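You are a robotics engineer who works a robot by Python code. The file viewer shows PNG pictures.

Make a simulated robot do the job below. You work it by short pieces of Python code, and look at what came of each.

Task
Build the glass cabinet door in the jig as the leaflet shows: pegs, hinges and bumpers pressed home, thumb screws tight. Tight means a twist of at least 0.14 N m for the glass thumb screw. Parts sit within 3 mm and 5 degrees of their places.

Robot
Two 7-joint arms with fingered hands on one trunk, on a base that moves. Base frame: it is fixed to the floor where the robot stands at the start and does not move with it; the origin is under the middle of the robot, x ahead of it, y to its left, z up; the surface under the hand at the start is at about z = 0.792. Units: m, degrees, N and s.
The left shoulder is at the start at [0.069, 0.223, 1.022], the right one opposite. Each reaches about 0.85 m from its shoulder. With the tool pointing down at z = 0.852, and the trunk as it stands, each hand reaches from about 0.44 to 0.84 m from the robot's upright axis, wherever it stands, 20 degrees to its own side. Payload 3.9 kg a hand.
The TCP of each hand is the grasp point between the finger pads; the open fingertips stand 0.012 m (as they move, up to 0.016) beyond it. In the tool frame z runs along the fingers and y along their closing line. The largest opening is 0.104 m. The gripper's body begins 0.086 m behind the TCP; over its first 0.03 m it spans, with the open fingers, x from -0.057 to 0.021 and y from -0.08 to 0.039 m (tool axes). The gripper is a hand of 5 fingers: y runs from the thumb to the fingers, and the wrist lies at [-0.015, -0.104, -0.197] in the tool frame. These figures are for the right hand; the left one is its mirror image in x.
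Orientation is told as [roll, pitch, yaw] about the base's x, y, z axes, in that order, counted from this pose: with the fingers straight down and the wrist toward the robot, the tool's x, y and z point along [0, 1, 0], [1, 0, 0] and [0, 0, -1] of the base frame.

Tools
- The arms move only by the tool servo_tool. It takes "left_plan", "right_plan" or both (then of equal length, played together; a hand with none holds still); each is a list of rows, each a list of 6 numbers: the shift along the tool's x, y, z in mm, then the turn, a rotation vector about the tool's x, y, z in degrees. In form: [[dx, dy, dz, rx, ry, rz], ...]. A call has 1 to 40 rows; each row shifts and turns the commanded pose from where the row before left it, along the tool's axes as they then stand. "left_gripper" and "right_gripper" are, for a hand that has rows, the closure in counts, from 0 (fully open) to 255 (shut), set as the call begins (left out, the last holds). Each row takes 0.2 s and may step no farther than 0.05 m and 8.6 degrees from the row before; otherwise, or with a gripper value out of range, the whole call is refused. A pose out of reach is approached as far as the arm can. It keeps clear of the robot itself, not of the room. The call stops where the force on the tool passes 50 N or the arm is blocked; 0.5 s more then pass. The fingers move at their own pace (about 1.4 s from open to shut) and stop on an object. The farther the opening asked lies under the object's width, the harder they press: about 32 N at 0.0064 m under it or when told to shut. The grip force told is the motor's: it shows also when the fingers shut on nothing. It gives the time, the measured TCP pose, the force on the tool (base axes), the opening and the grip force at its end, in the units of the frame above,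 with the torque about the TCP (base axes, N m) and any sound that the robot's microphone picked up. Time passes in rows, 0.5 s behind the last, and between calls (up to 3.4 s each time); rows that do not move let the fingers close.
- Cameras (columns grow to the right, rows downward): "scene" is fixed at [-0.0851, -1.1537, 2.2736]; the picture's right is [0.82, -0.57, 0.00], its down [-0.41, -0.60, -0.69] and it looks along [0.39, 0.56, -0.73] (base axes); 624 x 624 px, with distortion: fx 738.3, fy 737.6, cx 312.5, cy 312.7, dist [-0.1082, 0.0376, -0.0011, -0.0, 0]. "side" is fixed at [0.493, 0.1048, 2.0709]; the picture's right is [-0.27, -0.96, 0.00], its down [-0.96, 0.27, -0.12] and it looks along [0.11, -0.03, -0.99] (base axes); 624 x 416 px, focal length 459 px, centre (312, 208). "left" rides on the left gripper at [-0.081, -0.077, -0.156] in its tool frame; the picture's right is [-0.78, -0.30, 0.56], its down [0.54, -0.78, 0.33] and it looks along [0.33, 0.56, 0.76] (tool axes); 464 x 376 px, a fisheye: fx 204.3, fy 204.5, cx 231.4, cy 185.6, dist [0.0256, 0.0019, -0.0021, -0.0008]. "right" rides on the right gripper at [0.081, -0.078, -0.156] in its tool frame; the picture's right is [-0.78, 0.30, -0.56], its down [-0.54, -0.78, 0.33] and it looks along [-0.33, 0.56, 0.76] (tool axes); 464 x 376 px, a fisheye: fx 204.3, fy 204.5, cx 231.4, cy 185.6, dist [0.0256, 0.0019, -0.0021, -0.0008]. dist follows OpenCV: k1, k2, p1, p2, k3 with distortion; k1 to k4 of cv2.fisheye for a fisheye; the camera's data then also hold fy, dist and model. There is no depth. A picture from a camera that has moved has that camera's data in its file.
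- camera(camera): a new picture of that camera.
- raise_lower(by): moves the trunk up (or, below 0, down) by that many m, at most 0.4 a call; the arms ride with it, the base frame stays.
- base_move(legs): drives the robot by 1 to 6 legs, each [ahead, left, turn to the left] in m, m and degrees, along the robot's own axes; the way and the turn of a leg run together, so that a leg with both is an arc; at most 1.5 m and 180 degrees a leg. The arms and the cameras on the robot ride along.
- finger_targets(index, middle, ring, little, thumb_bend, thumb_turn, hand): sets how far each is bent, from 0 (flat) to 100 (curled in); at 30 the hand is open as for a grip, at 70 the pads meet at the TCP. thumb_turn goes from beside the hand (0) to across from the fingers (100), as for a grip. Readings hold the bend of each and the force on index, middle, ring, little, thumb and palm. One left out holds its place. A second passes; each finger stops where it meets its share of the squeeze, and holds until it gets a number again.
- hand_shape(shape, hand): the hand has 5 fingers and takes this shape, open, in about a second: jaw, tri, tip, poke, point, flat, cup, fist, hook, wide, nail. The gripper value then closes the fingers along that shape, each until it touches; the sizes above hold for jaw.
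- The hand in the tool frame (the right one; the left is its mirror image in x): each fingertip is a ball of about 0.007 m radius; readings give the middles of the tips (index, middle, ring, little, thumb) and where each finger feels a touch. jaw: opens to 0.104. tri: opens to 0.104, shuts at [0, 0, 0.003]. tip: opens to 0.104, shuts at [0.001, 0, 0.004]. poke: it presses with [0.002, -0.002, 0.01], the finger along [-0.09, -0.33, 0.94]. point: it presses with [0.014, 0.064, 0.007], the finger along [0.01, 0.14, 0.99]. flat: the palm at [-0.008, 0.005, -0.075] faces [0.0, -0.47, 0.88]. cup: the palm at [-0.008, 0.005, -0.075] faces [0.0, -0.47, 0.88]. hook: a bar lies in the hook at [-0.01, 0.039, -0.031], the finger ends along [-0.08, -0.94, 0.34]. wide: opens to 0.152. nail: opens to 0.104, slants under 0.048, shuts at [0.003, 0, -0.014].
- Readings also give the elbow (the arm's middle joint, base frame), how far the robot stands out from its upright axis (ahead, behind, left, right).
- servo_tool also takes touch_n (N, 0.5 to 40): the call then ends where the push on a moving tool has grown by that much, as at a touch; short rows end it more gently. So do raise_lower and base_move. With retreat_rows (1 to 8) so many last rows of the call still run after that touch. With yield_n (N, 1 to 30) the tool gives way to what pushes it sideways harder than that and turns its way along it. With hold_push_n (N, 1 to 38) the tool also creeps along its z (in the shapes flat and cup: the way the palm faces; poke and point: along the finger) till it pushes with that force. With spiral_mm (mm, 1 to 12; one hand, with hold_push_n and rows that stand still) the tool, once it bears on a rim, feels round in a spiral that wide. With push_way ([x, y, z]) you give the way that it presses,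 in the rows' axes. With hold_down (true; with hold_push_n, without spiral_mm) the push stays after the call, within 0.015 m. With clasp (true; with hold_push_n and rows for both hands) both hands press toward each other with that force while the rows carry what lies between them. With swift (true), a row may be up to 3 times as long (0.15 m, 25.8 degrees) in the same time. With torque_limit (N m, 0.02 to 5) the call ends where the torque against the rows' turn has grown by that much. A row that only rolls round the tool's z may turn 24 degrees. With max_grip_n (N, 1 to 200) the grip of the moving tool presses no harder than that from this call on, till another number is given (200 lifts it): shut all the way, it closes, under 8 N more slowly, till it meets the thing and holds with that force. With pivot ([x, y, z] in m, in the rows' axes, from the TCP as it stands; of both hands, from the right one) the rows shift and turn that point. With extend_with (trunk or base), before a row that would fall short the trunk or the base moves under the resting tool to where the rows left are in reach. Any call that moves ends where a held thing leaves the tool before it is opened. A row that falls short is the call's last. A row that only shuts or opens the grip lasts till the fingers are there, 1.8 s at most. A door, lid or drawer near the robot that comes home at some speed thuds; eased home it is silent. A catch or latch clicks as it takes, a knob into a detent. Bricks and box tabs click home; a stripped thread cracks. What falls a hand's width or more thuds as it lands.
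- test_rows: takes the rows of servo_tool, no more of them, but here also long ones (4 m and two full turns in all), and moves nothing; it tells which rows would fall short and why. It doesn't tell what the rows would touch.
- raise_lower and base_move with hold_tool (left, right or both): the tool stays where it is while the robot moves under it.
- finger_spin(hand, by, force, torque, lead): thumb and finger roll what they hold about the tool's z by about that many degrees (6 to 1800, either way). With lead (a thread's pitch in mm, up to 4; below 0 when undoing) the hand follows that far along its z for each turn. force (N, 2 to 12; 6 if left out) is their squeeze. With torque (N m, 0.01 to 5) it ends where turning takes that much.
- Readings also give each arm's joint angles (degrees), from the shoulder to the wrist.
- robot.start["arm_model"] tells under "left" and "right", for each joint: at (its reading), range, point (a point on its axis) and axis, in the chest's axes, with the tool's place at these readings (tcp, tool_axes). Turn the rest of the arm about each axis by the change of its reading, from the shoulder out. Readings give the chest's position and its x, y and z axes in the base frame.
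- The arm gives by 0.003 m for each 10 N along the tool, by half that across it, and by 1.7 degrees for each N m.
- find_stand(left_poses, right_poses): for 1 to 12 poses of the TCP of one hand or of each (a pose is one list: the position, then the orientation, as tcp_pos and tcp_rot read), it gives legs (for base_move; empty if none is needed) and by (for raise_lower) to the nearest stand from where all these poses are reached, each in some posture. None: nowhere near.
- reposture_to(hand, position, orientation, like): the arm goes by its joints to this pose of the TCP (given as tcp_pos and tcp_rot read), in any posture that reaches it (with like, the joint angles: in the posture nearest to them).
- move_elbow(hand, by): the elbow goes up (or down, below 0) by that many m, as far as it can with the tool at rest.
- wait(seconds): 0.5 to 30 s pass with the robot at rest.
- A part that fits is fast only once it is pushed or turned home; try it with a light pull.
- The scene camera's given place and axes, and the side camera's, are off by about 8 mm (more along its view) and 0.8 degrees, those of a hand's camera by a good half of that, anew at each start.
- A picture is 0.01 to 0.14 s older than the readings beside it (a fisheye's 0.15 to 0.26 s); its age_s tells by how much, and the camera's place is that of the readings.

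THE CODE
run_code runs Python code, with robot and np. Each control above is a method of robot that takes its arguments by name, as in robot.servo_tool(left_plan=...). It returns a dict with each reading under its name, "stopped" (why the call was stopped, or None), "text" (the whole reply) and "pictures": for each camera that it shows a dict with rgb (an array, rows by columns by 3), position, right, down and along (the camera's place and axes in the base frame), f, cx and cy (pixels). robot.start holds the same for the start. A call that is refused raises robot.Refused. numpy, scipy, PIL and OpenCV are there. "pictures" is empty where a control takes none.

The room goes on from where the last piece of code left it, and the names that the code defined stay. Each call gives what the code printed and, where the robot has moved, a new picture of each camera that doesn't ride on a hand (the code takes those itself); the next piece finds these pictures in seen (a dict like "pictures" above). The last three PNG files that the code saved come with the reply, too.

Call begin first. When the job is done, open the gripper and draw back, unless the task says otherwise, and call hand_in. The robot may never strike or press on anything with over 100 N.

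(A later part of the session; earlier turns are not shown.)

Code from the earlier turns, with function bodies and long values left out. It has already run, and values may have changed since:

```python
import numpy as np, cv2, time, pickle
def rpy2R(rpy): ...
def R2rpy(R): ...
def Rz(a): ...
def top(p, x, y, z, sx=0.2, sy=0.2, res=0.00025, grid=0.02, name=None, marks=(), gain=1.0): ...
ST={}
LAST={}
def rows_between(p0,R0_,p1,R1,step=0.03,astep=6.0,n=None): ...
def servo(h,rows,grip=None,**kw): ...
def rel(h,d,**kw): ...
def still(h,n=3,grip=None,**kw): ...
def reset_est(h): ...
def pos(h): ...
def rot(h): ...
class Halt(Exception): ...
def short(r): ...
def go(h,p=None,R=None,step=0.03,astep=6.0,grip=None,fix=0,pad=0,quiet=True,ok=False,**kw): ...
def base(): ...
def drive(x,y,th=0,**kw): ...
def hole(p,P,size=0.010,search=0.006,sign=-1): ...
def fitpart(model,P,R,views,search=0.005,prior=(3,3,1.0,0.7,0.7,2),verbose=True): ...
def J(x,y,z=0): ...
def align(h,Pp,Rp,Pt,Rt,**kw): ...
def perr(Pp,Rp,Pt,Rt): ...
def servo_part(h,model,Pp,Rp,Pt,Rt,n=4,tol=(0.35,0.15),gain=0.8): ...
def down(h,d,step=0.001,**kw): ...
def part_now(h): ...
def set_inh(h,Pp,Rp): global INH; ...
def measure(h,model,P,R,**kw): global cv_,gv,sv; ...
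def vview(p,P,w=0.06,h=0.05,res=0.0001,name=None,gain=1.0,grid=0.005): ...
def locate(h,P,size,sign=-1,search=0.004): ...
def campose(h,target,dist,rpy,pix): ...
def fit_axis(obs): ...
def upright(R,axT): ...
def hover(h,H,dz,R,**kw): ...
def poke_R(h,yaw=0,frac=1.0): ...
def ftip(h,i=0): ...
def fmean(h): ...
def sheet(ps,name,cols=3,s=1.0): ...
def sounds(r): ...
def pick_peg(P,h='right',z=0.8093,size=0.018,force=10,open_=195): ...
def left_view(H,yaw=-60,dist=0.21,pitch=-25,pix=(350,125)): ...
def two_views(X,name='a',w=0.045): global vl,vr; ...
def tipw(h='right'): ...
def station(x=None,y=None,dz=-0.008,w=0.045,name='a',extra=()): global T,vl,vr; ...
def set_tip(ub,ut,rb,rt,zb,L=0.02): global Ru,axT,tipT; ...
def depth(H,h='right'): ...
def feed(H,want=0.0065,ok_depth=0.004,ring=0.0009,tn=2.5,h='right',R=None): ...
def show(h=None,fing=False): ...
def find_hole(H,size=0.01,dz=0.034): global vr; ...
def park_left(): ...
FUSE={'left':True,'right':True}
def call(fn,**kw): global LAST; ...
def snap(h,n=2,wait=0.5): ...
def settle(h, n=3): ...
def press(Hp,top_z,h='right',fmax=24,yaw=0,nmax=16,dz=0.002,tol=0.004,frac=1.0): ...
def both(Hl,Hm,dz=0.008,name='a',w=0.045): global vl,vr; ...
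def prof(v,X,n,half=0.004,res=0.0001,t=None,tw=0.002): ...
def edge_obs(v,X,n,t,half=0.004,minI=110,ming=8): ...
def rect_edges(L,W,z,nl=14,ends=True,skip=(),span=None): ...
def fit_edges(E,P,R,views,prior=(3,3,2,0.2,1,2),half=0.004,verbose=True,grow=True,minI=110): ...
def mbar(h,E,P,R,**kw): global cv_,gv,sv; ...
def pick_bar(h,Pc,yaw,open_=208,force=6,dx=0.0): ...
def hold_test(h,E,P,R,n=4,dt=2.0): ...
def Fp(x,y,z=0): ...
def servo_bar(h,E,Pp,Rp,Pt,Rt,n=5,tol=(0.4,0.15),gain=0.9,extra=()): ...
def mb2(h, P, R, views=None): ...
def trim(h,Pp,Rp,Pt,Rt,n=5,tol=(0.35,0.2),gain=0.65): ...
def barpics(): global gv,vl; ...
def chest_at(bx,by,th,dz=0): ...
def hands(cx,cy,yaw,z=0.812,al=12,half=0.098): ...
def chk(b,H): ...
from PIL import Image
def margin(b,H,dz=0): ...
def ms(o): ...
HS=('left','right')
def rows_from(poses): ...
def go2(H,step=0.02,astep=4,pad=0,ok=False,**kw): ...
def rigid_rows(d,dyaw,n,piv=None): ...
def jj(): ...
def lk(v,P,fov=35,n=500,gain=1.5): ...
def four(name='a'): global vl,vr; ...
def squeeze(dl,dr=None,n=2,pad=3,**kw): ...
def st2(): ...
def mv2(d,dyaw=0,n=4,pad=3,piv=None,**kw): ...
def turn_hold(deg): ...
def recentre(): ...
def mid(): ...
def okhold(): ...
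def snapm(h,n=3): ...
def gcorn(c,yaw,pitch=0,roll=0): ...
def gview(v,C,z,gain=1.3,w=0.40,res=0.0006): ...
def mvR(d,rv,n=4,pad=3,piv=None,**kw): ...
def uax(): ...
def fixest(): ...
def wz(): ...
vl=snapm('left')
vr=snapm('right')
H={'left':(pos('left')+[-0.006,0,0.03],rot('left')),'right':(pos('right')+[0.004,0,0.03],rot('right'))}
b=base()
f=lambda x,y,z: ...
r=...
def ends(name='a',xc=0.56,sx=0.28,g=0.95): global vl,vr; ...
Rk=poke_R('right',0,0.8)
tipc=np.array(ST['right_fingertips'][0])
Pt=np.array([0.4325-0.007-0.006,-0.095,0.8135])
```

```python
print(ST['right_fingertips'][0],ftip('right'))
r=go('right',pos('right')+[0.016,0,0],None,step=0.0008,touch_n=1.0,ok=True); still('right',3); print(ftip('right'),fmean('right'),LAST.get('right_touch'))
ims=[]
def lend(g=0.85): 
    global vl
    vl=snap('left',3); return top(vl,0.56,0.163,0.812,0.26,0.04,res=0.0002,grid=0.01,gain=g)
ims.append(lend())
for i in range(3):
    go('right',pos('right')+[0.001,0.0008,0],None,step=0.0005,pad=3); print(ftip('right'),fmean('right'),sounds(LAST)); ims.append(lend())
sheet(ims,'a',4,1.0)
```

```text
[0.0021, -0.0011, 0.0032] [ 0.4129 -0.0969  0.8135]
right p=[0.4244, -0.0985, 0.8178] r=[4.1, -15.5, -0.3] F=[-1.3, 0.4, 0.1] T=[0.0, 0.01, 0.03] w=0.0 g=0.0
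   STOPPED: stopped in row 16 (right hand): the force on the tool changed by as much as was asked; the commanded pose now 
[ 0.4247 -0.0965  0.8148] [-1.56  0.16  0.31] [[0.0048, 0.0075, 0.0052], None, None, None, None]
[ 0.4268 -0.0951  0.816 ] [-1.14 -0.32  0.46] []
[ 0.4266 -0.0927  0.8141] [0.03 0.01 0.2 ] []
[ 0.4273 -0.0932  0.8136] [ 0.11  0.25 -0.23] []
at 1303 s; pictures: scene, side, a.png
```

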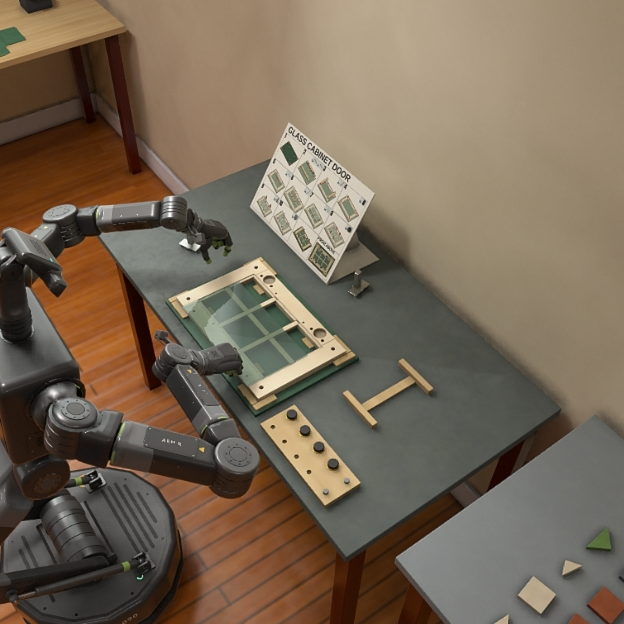

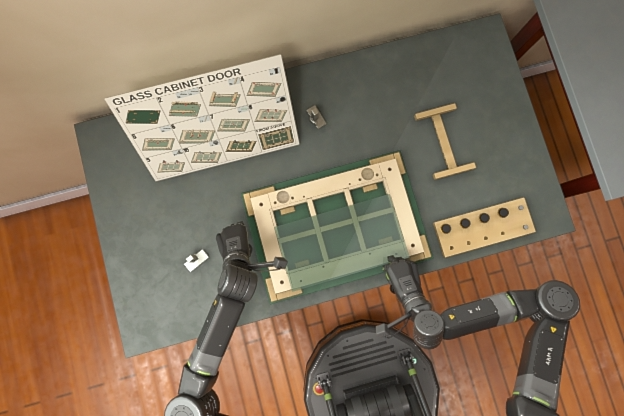

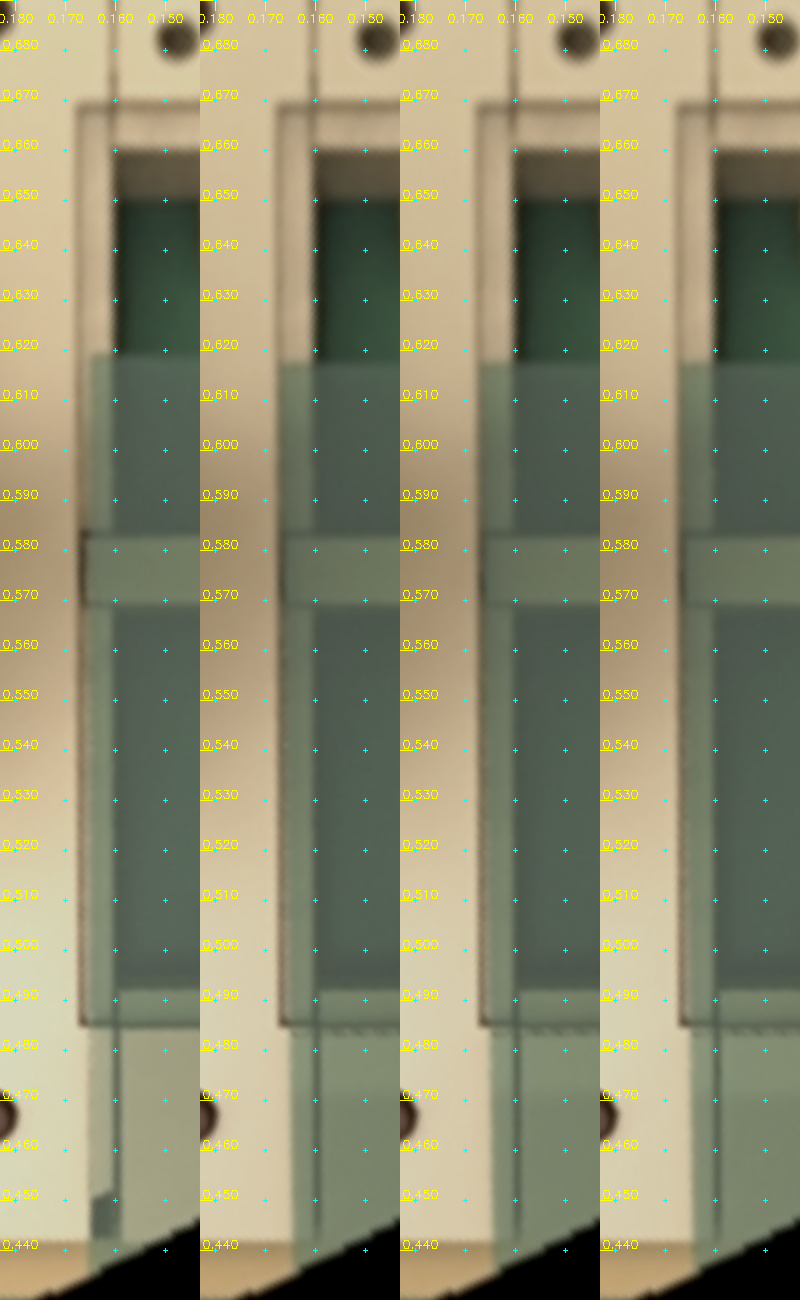

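```python
tipc=np.array([0.0021,-0.0011,0.0032])
def tgo(P,**kw): return go('right',np.array(P)-Rk@tipc,Rk,**kw)
tgo([0.417,-0.094,0.816],step=0.004)
tgo([0.417,-0.094,0.835],step=0.01); tgo([0.417,0.008,0.835],step=0.02); tgo([0.417,0.008,0.817],step=0.005,touch_n=2)
tgo([0.4295,0.008,0.817],step=0.001,touch_n=4,pad=2); print(ftip('right'),fmean('right'),LAST.get('right_touch'))
ims=[lend()]
tgo([0.4285,0.008,0.8218],step=0.002)
for x in (0.436,0.444):
    tgo([x,0.008,0.8218],step=0.001,touch_n=4,pad=3,ok=True); print(ftip('right'),fmean('right'),LAST.get('right_touch'),sounds(LAST)); ims.append(lend())
sheet(ims,'a',4,1.0)
```

```text
[0.4286 0.009  0.8179] [-0.09 -0.27 -0.07] None
[0.4363 0.0101 0.8233] [ 0.11 -0.08 -0.22] None []
[0.4453 0.0108 0.823 ] [-0.25 -0.08  0.13] None []
at 1318 s; pictures: scene, side, a.png
```

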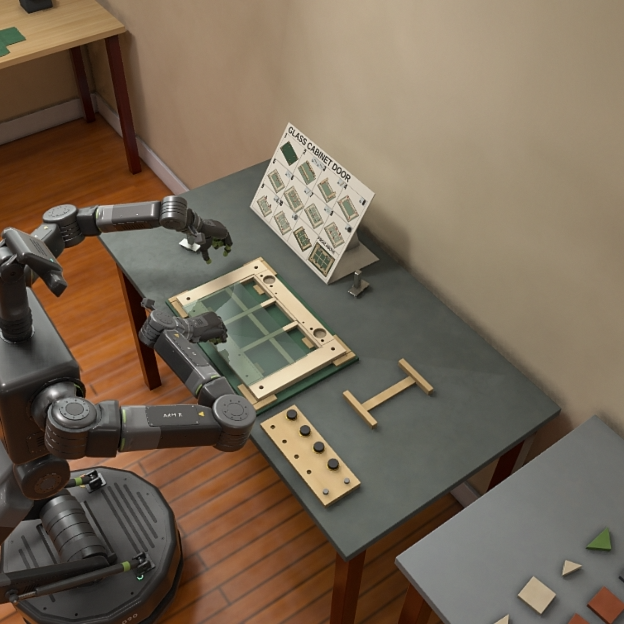

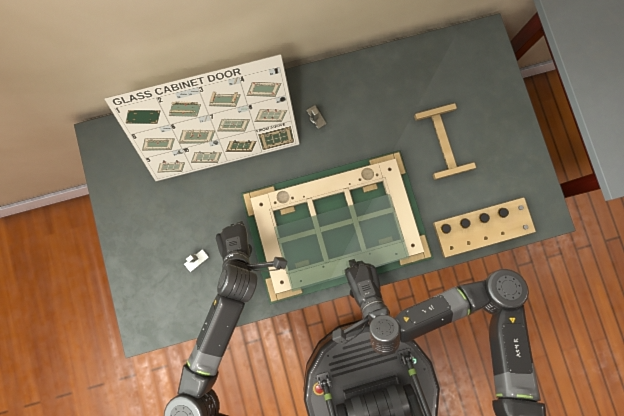

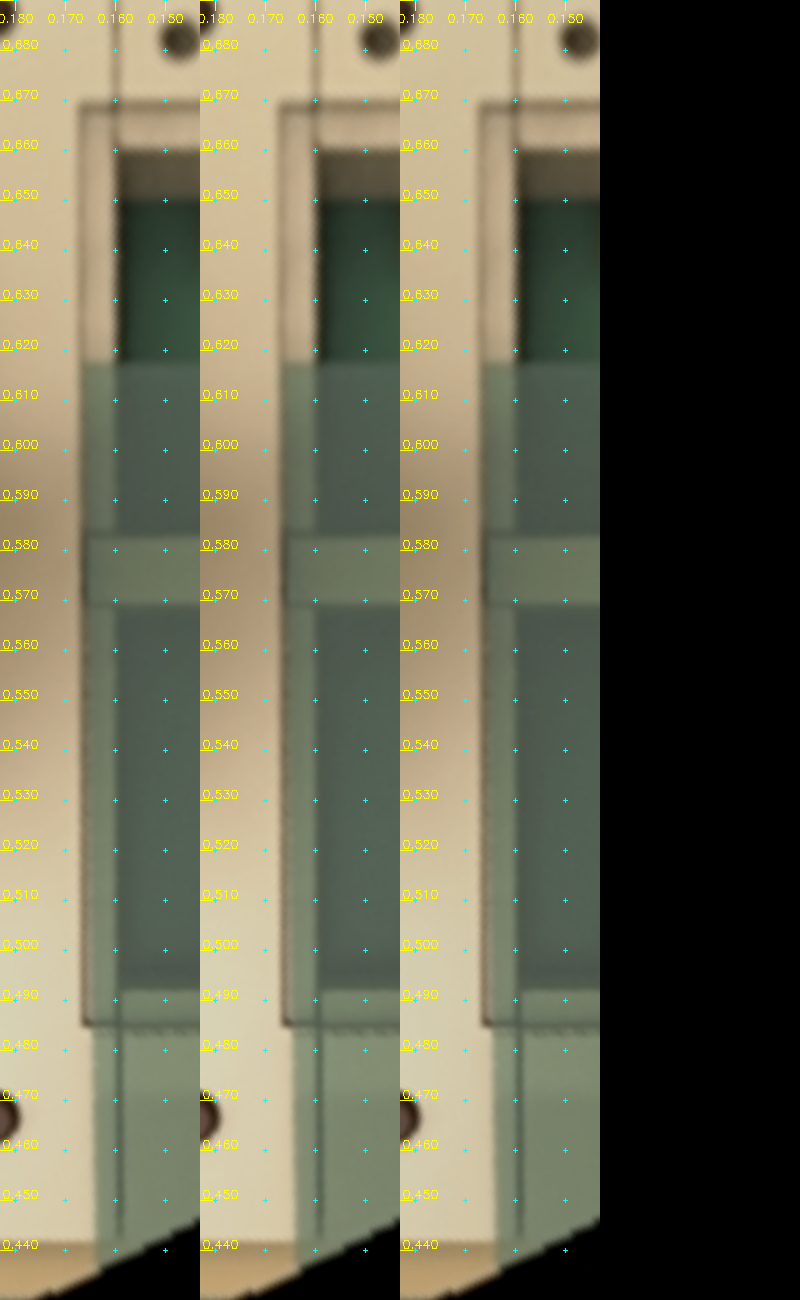

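```python
tgo([0.445,0.006,0.829],step=0.004); tgo([0.484,0.006,0.829],step=0.01)
r=tgo([0.484,0.006,0.818],step=0.0008,touch_n=1.5,ok=True); still('right',3); print('top',ftip('right'),fmean('right'),LAST.get('right_touch'))
ims=[]
for i in range(2):
    rows=rows_between(np.zeros(3),rot('right'),[0.016,0,0],rot('right'),0.0016)
    if i==0: rows=[[0]*6]*4+rows
    r=servo('right',rows,hold_push_n=4); print(ftip('right'),ST['right_force'],sounds(r),r['stopped']); ims.append(lend())
sheet(ims,'a',4,1.0)
```

```text
right p=[0.4837, 0.0015, 0.8233] r=[4.4, -15.4, -0.6] F=[-0.3, 0.5, 0.9] T=[0.03, -0.01, 0.0] w=0.0 g=0.1
   STOPPED: stopped in row 15 (right hand): the force on the tool changed by as much as was asked; the commanded pose now 
top [0.4859 0.0042 0.821 ] [ 0.21 -0.17  1.34] [[0.0049, 0.0045, 0.011], None, None, None, None]
[0.4996 0.0068 0.8233] [-0.1, -1.4, 5.2] [] None
[0.5085 0.0066 0.8218] [-1.3, 0.4, 5.1] [] None
at 1332 s; pictures: scene, side, a.png
```

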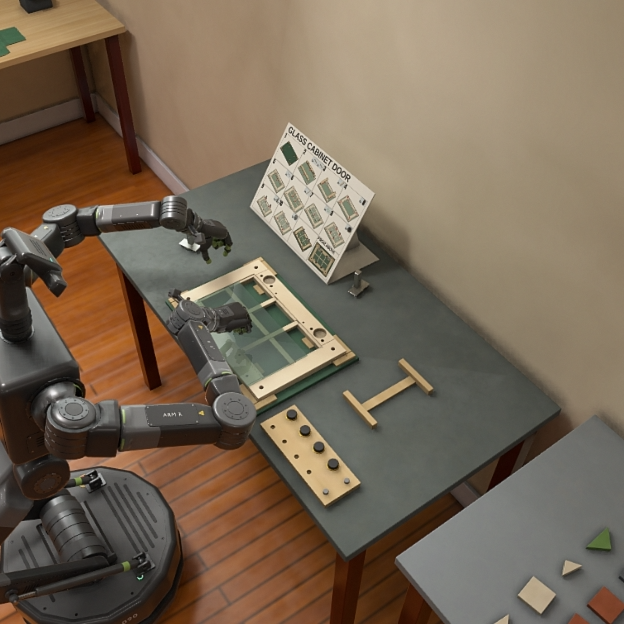

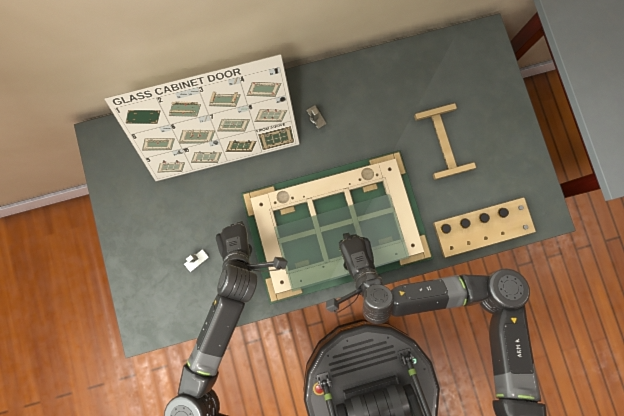

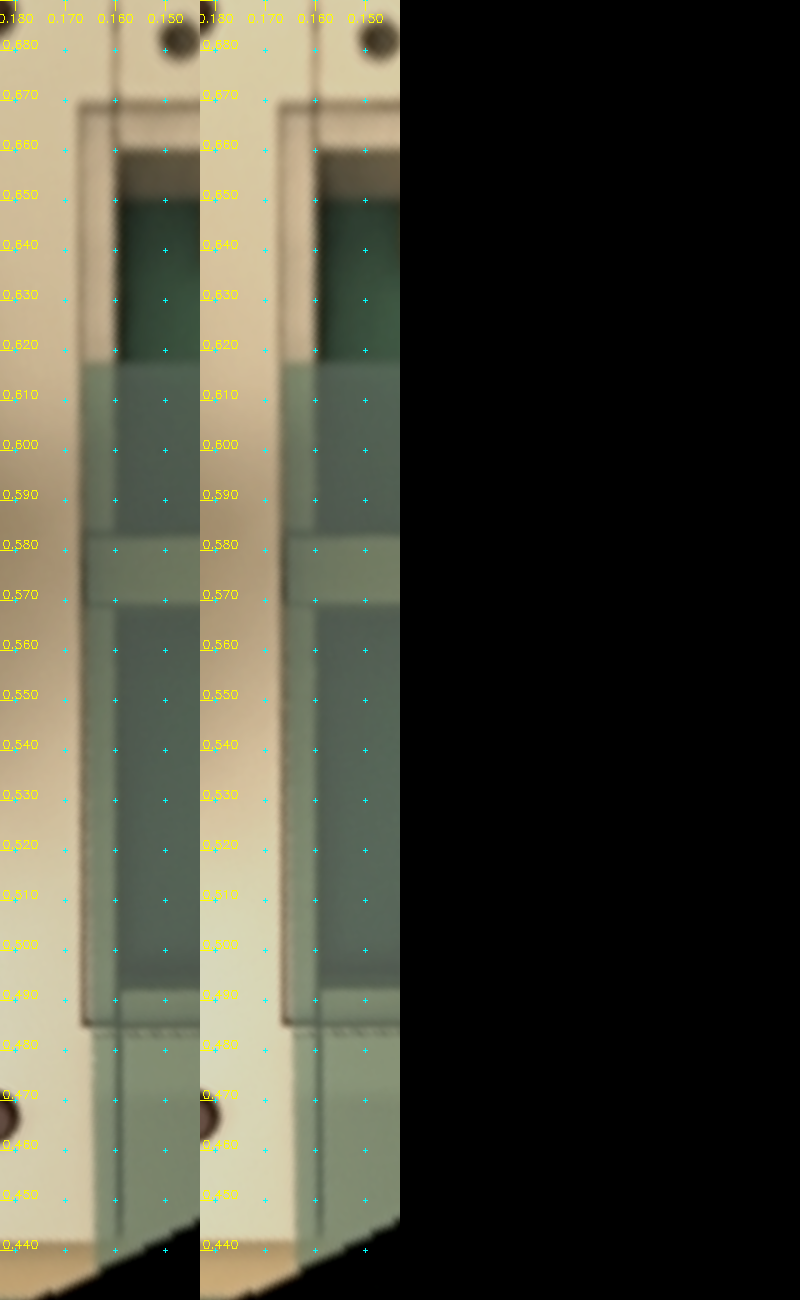

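```python
rel('right',[0,0,0.014],step=0.003); settle('right',2); print(ST['right_fingertips'][0])
tgo([0.419,0.006,0.833],step=0.015); tgo([0.419,0.006,0.8183],step=0.004,touch_n=2,pad=2); print(ftip('right'))
ims=[]
for x in (0.430,0.436,0.442):
    tgo([x,0.006,0.8183],step=0.001,touch_n=4,pad=3,ok=True); print(ftip('right'),fmean('right'),LAST.get('right_touch'),sounds(LAST)); ims.append(lend())
    if LAST['stopped']: break
sheet(ims,'a',4,1.0)
```

```text
[0.0029, 0.0014, 0.0029]
[0.4221 0.0075 0.8189]
[0.431  0.0073 0.8198] [ 0.12  0.34 -0.01] None []
[0.4365 0.0064 0.8184] [-2.19  0.06  0.99] [[0.0054, 0.0068, 0.008], None, None, None, None] []
[0.4445 0.0051 0.8201] [-1.61  0.11  0.41] [[0.0046, 0.0076, 0.0086], None, None, None, None] []
at 1347 s; pictures: scene, side, a.png
```

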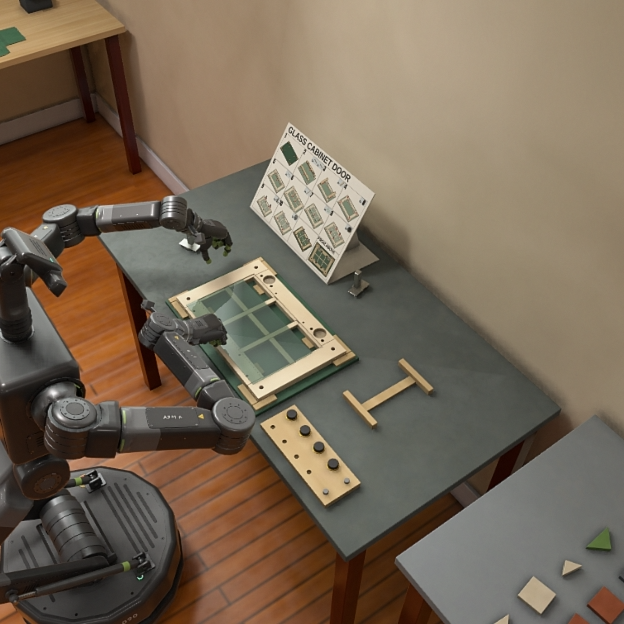

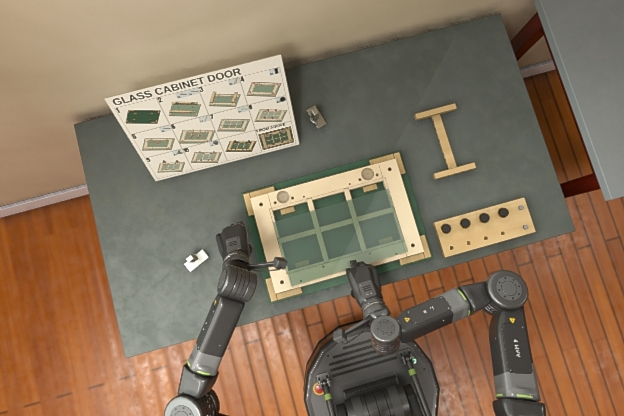

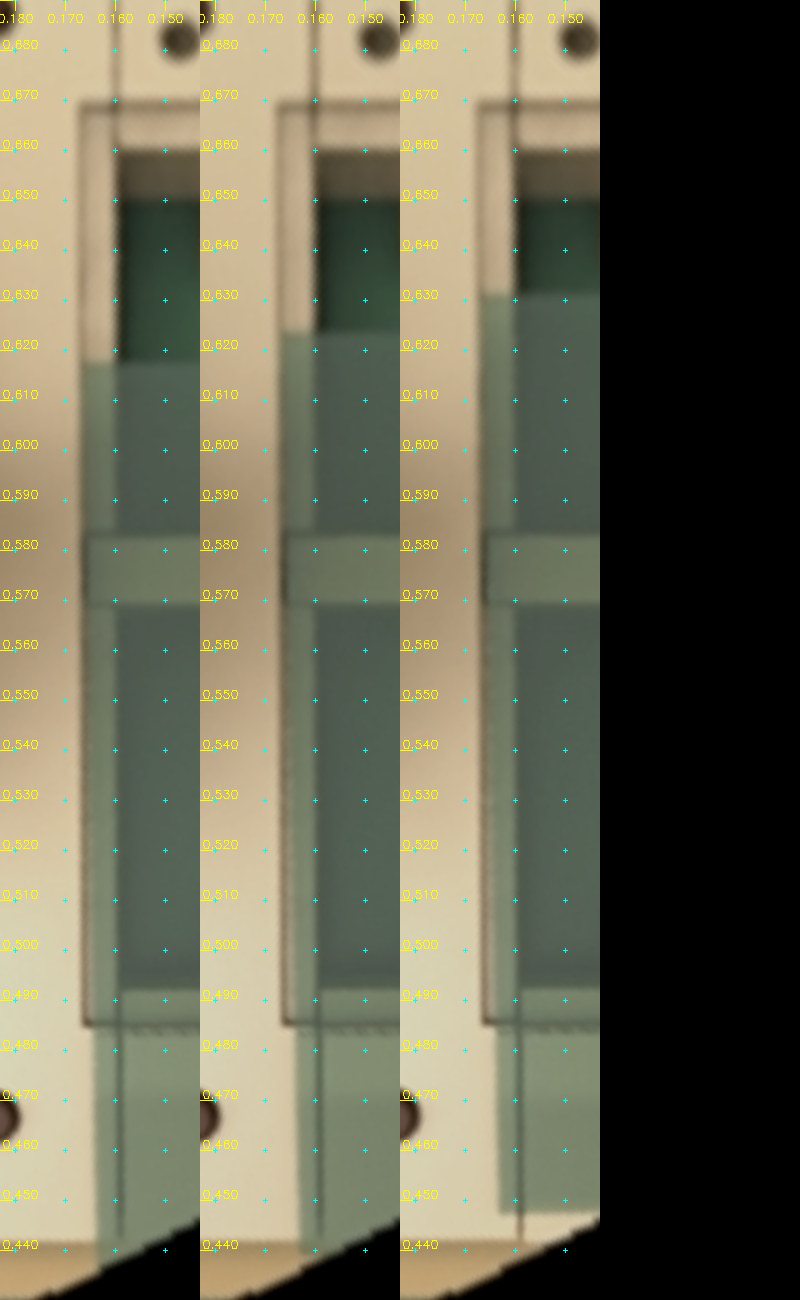

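```python
tgo([0.438,0.006,0.8188],step=0.002); tgo([0.438,0.038,0.8188],step=0.005,touch_n=2.5)
ims=[]
for x in (0.448,0.456,0.464,0.471):
    tgo([x,0.038,0.8180],step=0.001,touch_n=4,pad=3,ok=True); print(ftip('right'),fmean('right'),LAST.get('right_touch'),sounds(LAST)); ims.append(lend())
    if LAST['stopped']: break
sheet(ims,'a',4,1.0)
```

```text
[0.447  0.0387 0.8187] [-1.43  0.58  1.59] [[0.0058, 0.0047, 0.0081], None, None, None, None] []
[0.4568 0.0393 0.8191] [-2.38 -0.74  2.45] [[0.0052, 0.0057, 0.0084], None, None, None, None] []
[0.4659 0.0393 0.8182] [-1.82  0.27  0.98] [[0.0048, 0.0046, 0.0078], None, None, None, None] []
[0.4766 0.0386 0.8189] [-0.09 -0.03  0.5 ] [[0.0044, 0.0048, 0.0115], None, None, None, None] []
at 1362 s; pictures: scene, side, a.png
```

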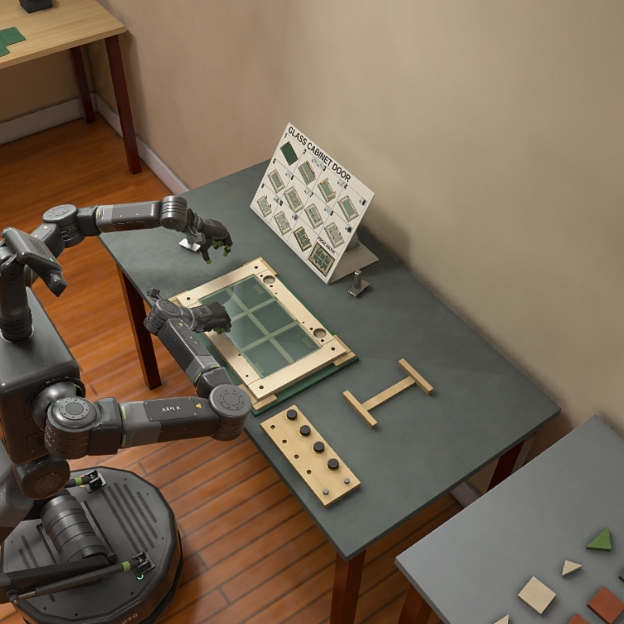

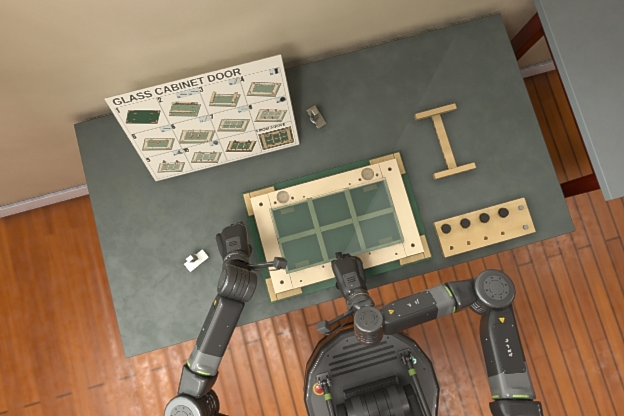

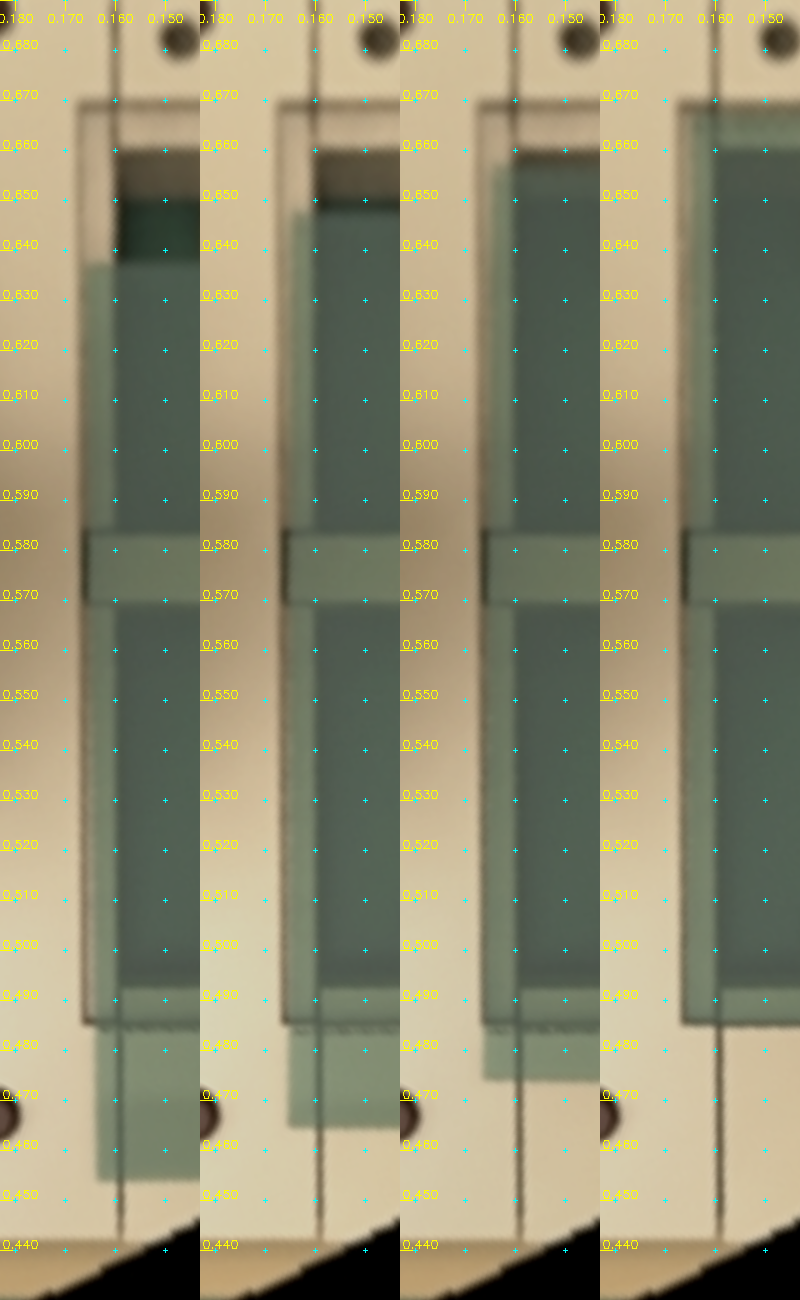

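```python
rel('right',[0,0,0.04],step=0.008)
go('right',[0.60,-0.248,0.86],[0,0,0]); go('right',[0.60,-0.248,0.85],[0,0,0])
ends(xc=0.57,sx=0.25)
sheet([top(v,0.576,0,0.812,0.24,0.38,res=0.0004,grid=0.05) for v in (vl,vr)],'b',1,1.0)
```

```text
at 1368 s; pictures: scene, side, a.png, b.png
```

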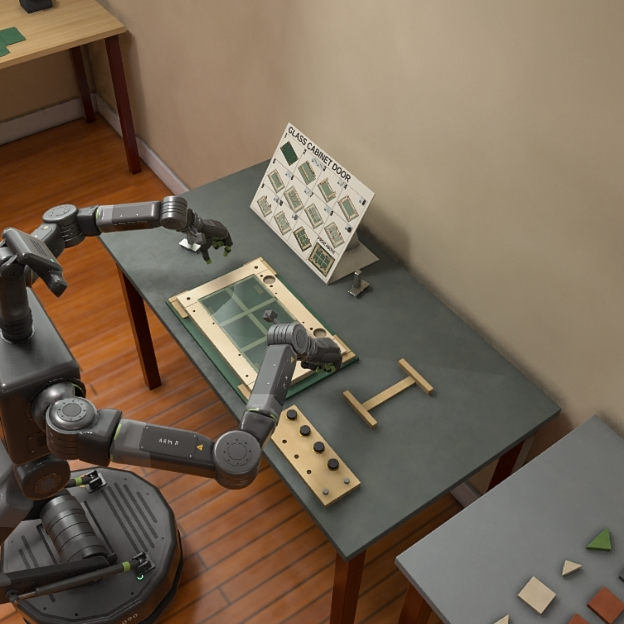

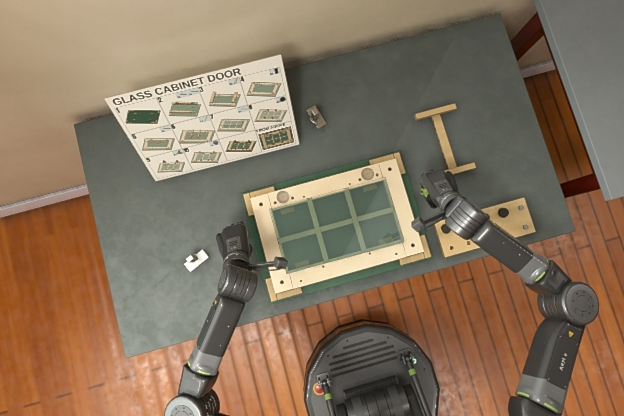

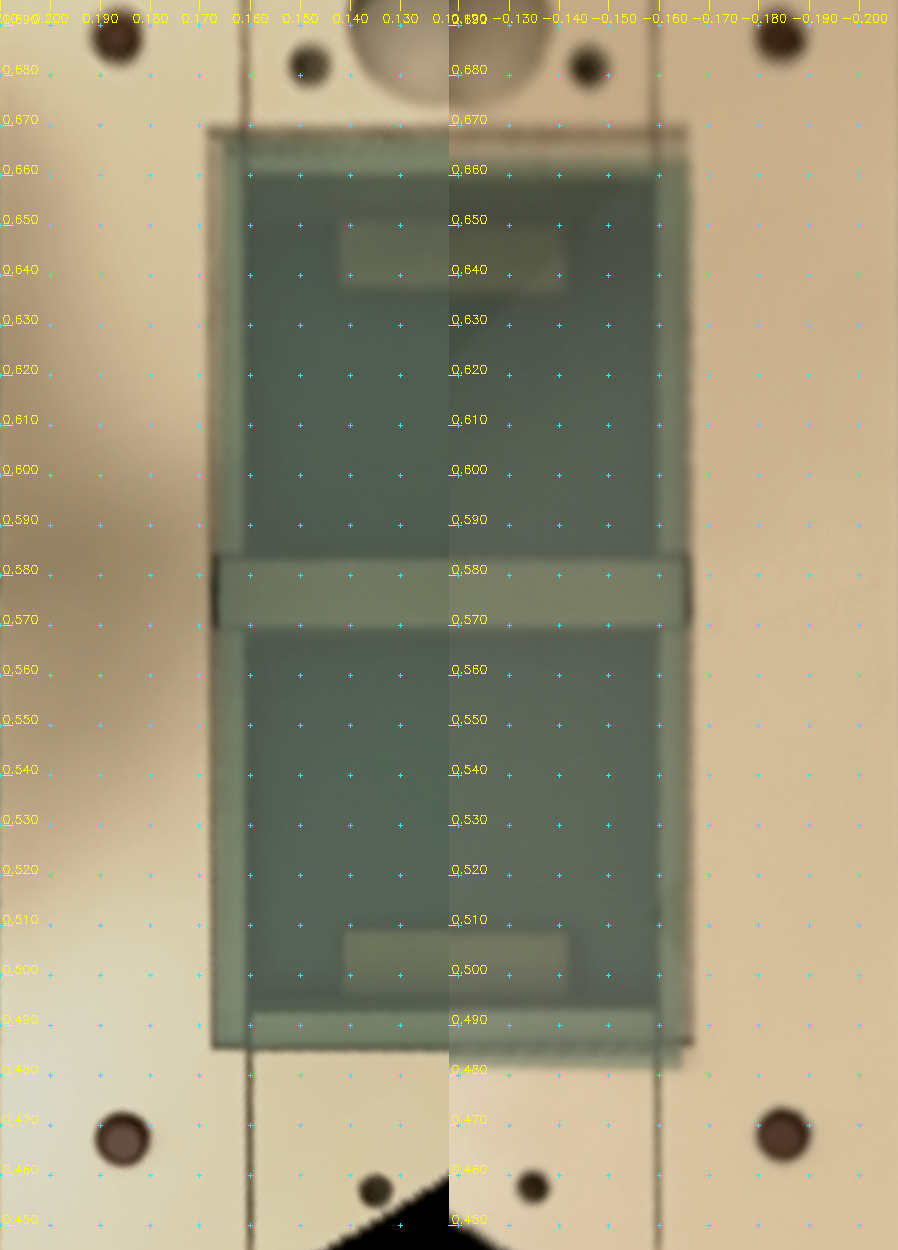

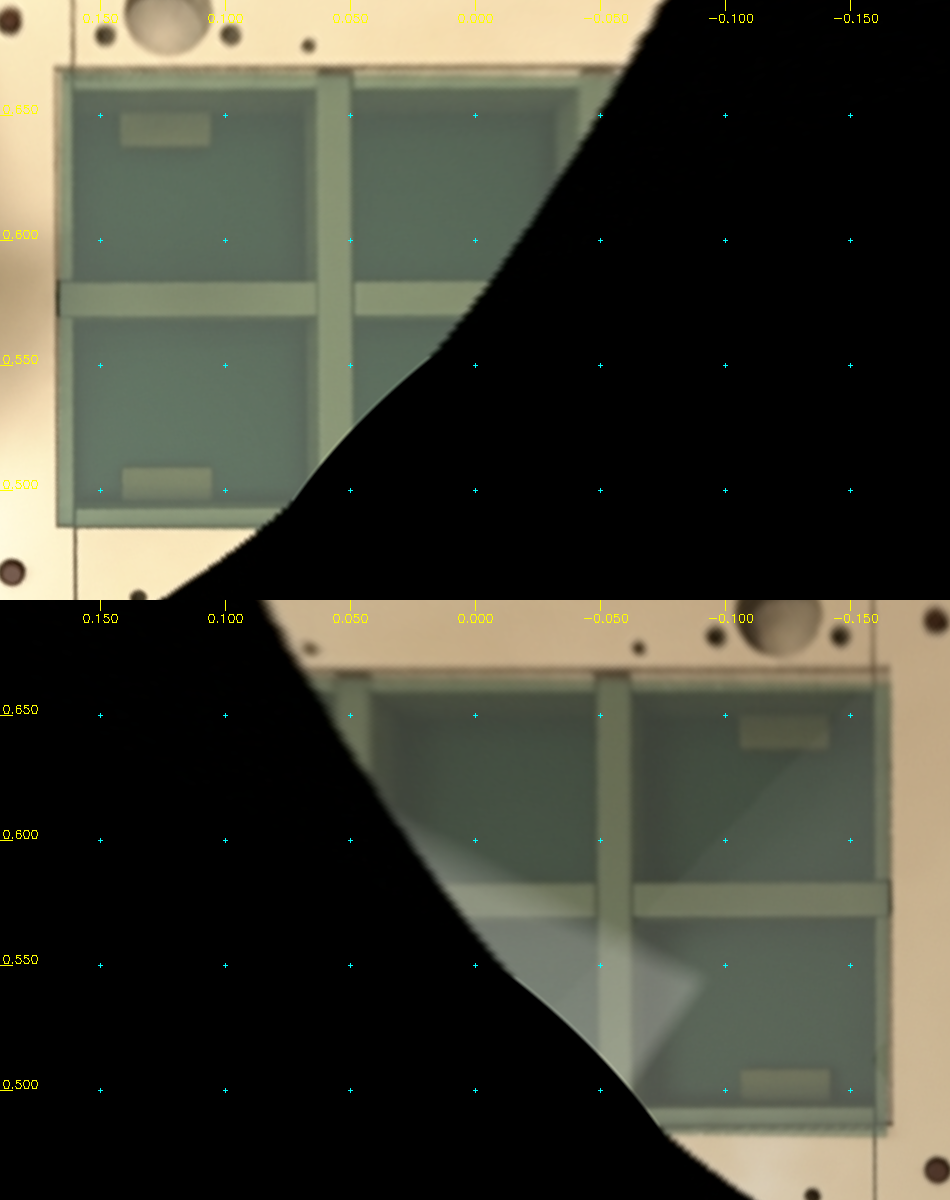

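```python
tgo([0.464,-0.112,0.86]); tgo([0.464,-0.112,0.83],step=0.01)
tgo([0.464,-0.112,0.8155],step=0.0008,touch_n=1.2,ok=True); still('right',3); print('stile',ftip('right'),fmean('right'))
P0=pos('right')+[0,0,0.0004]
for dx in (0.008,0.012,0.015,0.018):
    go('right',P0+[dx,0,0],None,step=0.0008,touch_n=4,pad=3,ok=True); print(ftip('right'),fmean('right'),LAST.get('right_touch'),sounds(LAST))
    if LAST['stopped']: break
rel('right',[-0.002,0,0.04],step=0.008)
go('right',[0.60,-0.248,0.86],[0,0,0]); go('right',[0.60,-0.248,0.85],[0,0,0])
ends(xc=0.57,sx=0.25)
```

```text
stile [ 0.4628 -0.1131  0.8185] [0.01 0.19 0.82]
[ 0.4732 -0.1123  0.818 ] [ 0.22 -0.81  2.55] [[0.0045, 0.0009, 0.0106], None, None, None, None] []
right p=[0.475, -0.1137, 0.8224] r=[4.2, -15.1, -0.8] F=[-1.7, -1.0, 0.5] T=[0.02, 0.02, 0.04] w=0.0 g=0.0
   STOPPED: stopped in row 8 (right hand): the force on the tool changed by as much as was asked; the commanded pose now l
[ 0.4758 -0.1117  0.8205] [-1.83 -0.88  3.31] [[0.0056, 0.0036, 0.0089], None, None, None, None] []
at 1386 s; pictures: scene, side, a.png
```

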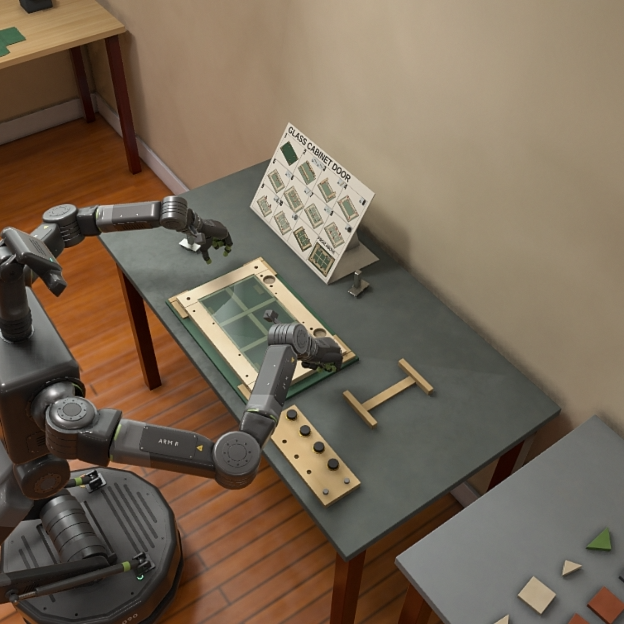

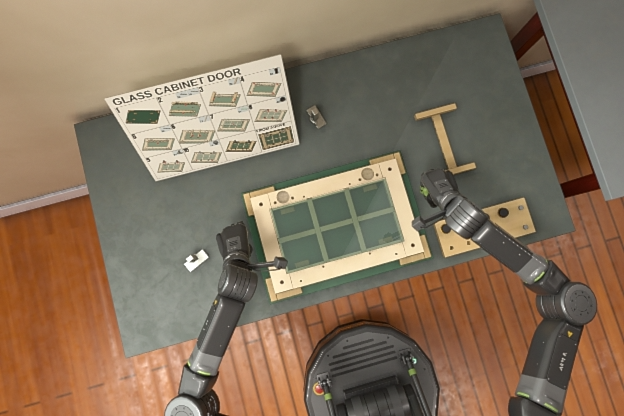

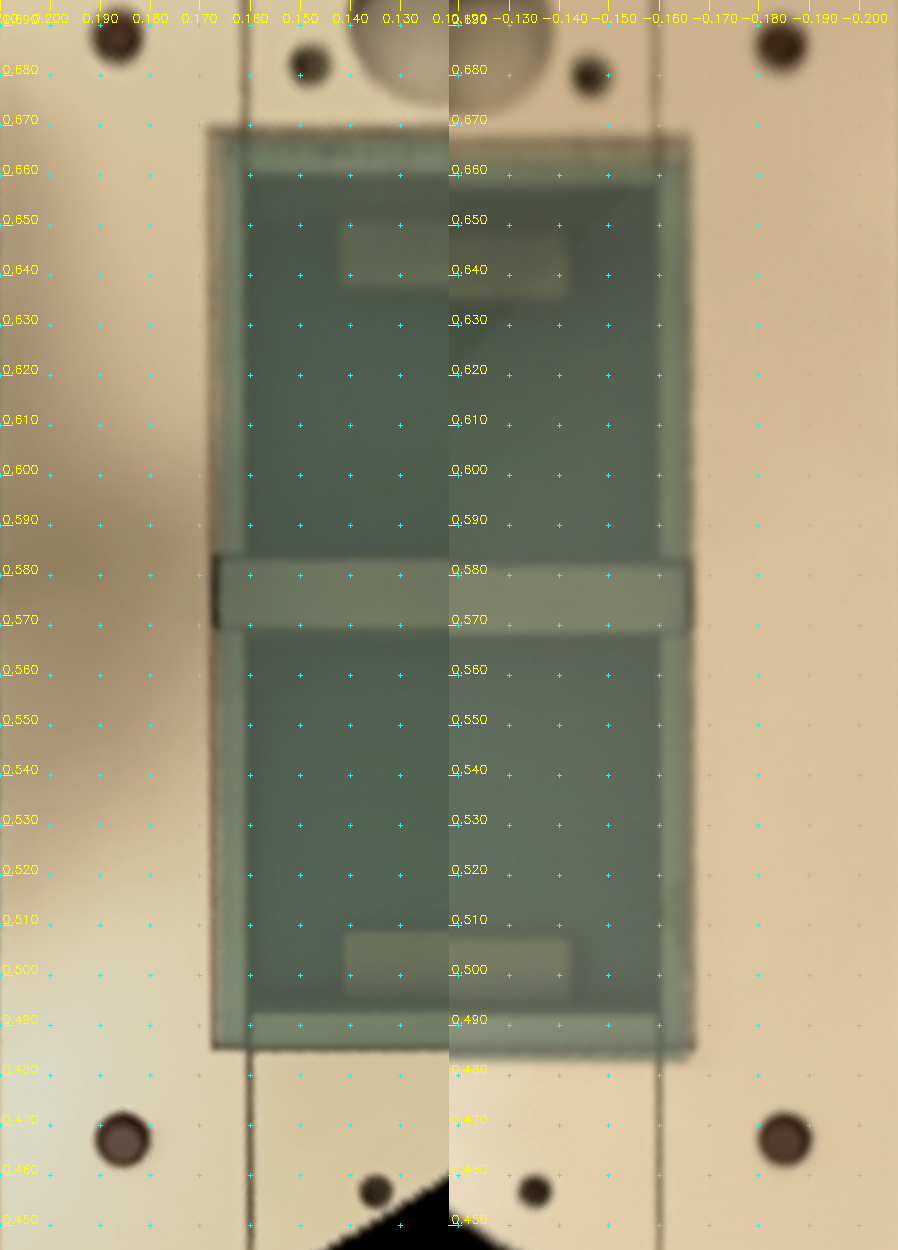

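```python
tgo([0.468,-0.112,0.86]); tgo([0.468,-0.112,0.83],step=0.01)
tgo([0.468,-0.112,0.8155],step=0.0008,touch_n=1.2,ok=True); still('right',3); print('stile',ftip('right'),fmean('right'))
P0=pos('right')+[0,0,0.0006]
for dx in (0.007,0.010,0.0125,0.015):
    go('right',P0+[dx,0,0],None,step=0.0008,touch_n=7,pad=3,ok=True); print(ftip('right'),fmean('right'),LAST.get('right_touch'),sounds(LAST))
    if LAST['stopped'] or ftip('right')[0]>0.483: break
rel('right',[-0.002,0,0.04],step=0.008)
go('right',[0.60,-0.248,0.86],[0,0,0]); go('right',[0.60,-0.248,0.85],[0,0,0])
ends(xc=0.57,sx=0.25)
```

```text
right p=[0.4684, -0.1142, 0.8221] r=[4.1, -15.2, -0.5] F=[-0.4, 0.3, 2.1] T=[0.01, 0.0, 0.01] w=0.0 g=0.1
   STOPPED: stopped in row 19 (right hand): the force on the tool changed by as much as was asked; the commanded pose now 
stile [ 0.4694 -0.1122  0.8195] [-0.43 -0.07  1.5 ]
[ 0.4742 -0.1118  0.8186] [-0.09  0.18 -0.05] None []
[ 0.4771 -0.1106  0.8191] [-0.68 -0.22  0.59] [[0.0051, 0.0031, 0.0088], None, None, None, None] []
[ 0.4814 -0.1122  0.8189] [0.4 0.  0. ] None []
[ 0.4854 -0.1111  0.8196] [-0.1  -0.38  0.24] None []
at 1407 s; pictures: scene, side, a.png
```

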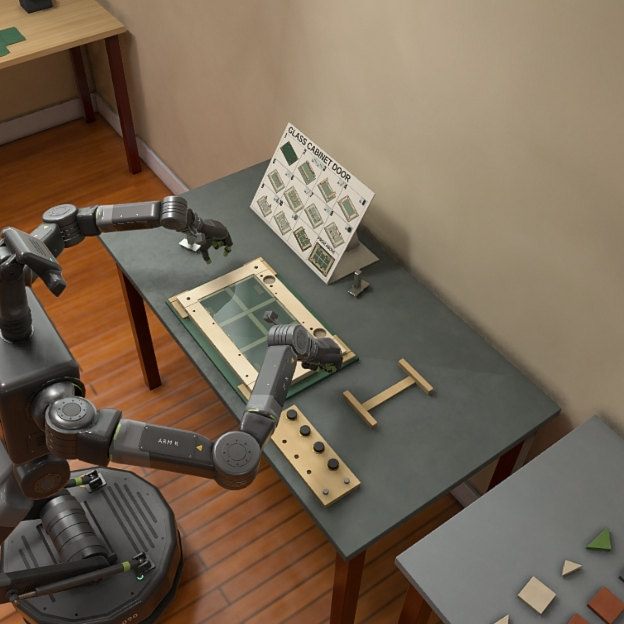

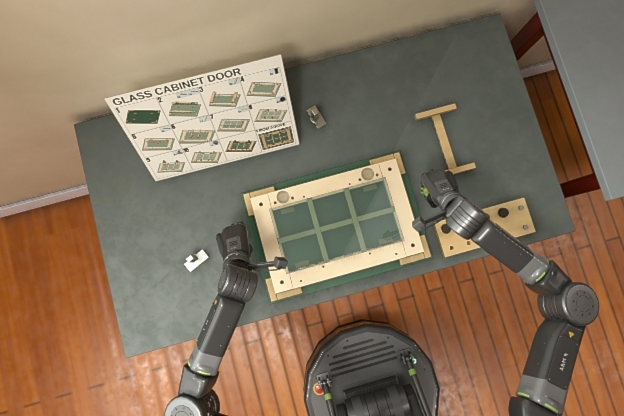

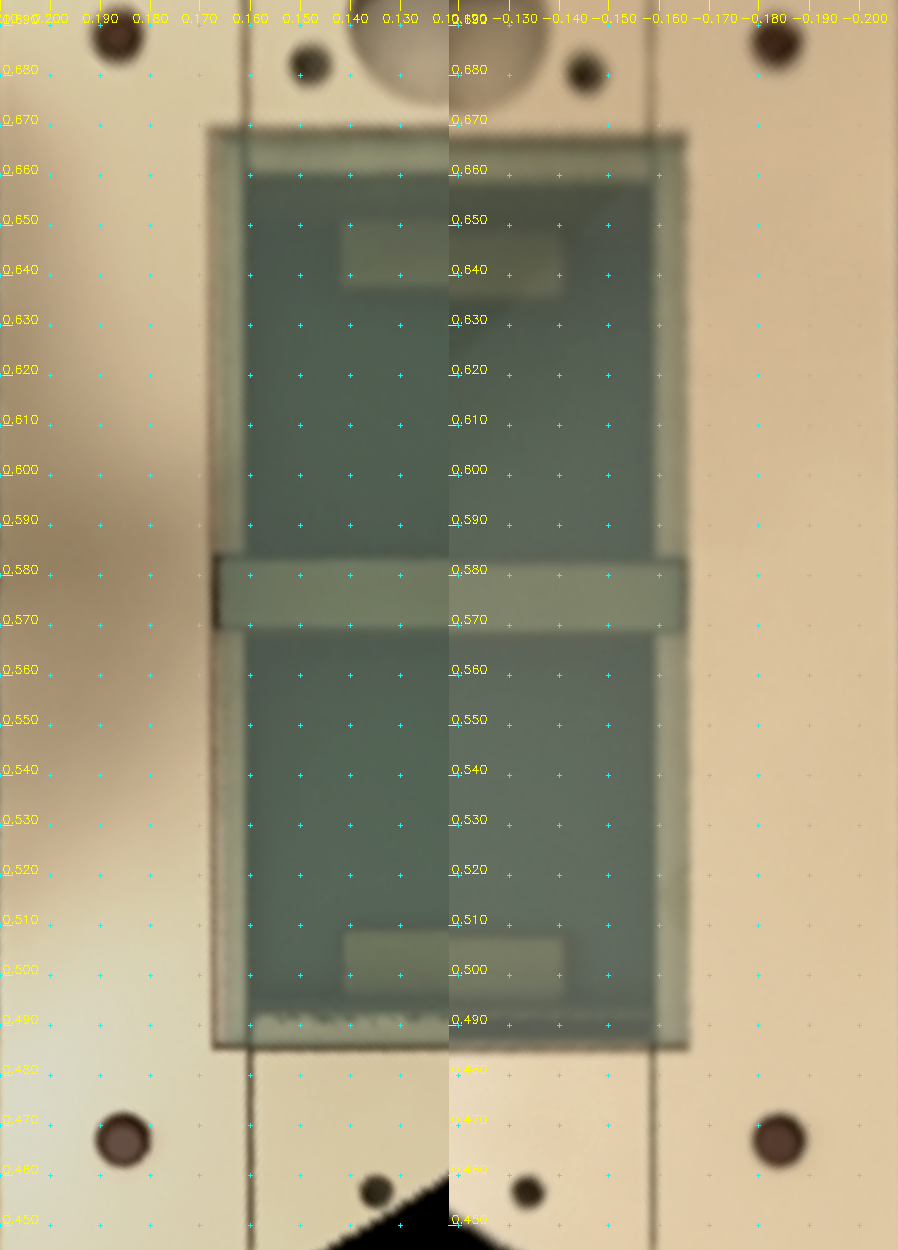

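```python
go('right',[0.58,-0.25,0.92],[0,0,0]); go('left',[0.60,0.25,0.92],[0,0,0])
call('hand_shape',shape='tip',hand='right')
drive(0.03,-0.10)
go('left',[0.66,0.33,0.93],[0,-35,-10]); vl=snap('left',4)
go('right',[0.55,-0.46,0.86],[0,0,0],grip=150); vr=snap('right',4)
save_=lambda im,n: Image.fromarray(np.ascontiguousarray(im)).save(n+'.png')
save_(lk(vl,[0.87,0.25,0.88],75,1100,1.1),'a')
top(vr,0.47,-0.40,0.805,0.14,0.30,res=0.00025,grid=0.01,name='b',gain=1.2); print(vl['position'],vr['position'])
```

```text
base [ 0.0257 -0.0988  0.4   ] [0.0464, -0.0964, 1.0666] None
[0.5036 0.276  1.0115] [ 0.4699 -0.3839  1.0129]
at 1417 s; pictures: scene, side, a.png, b.png
```

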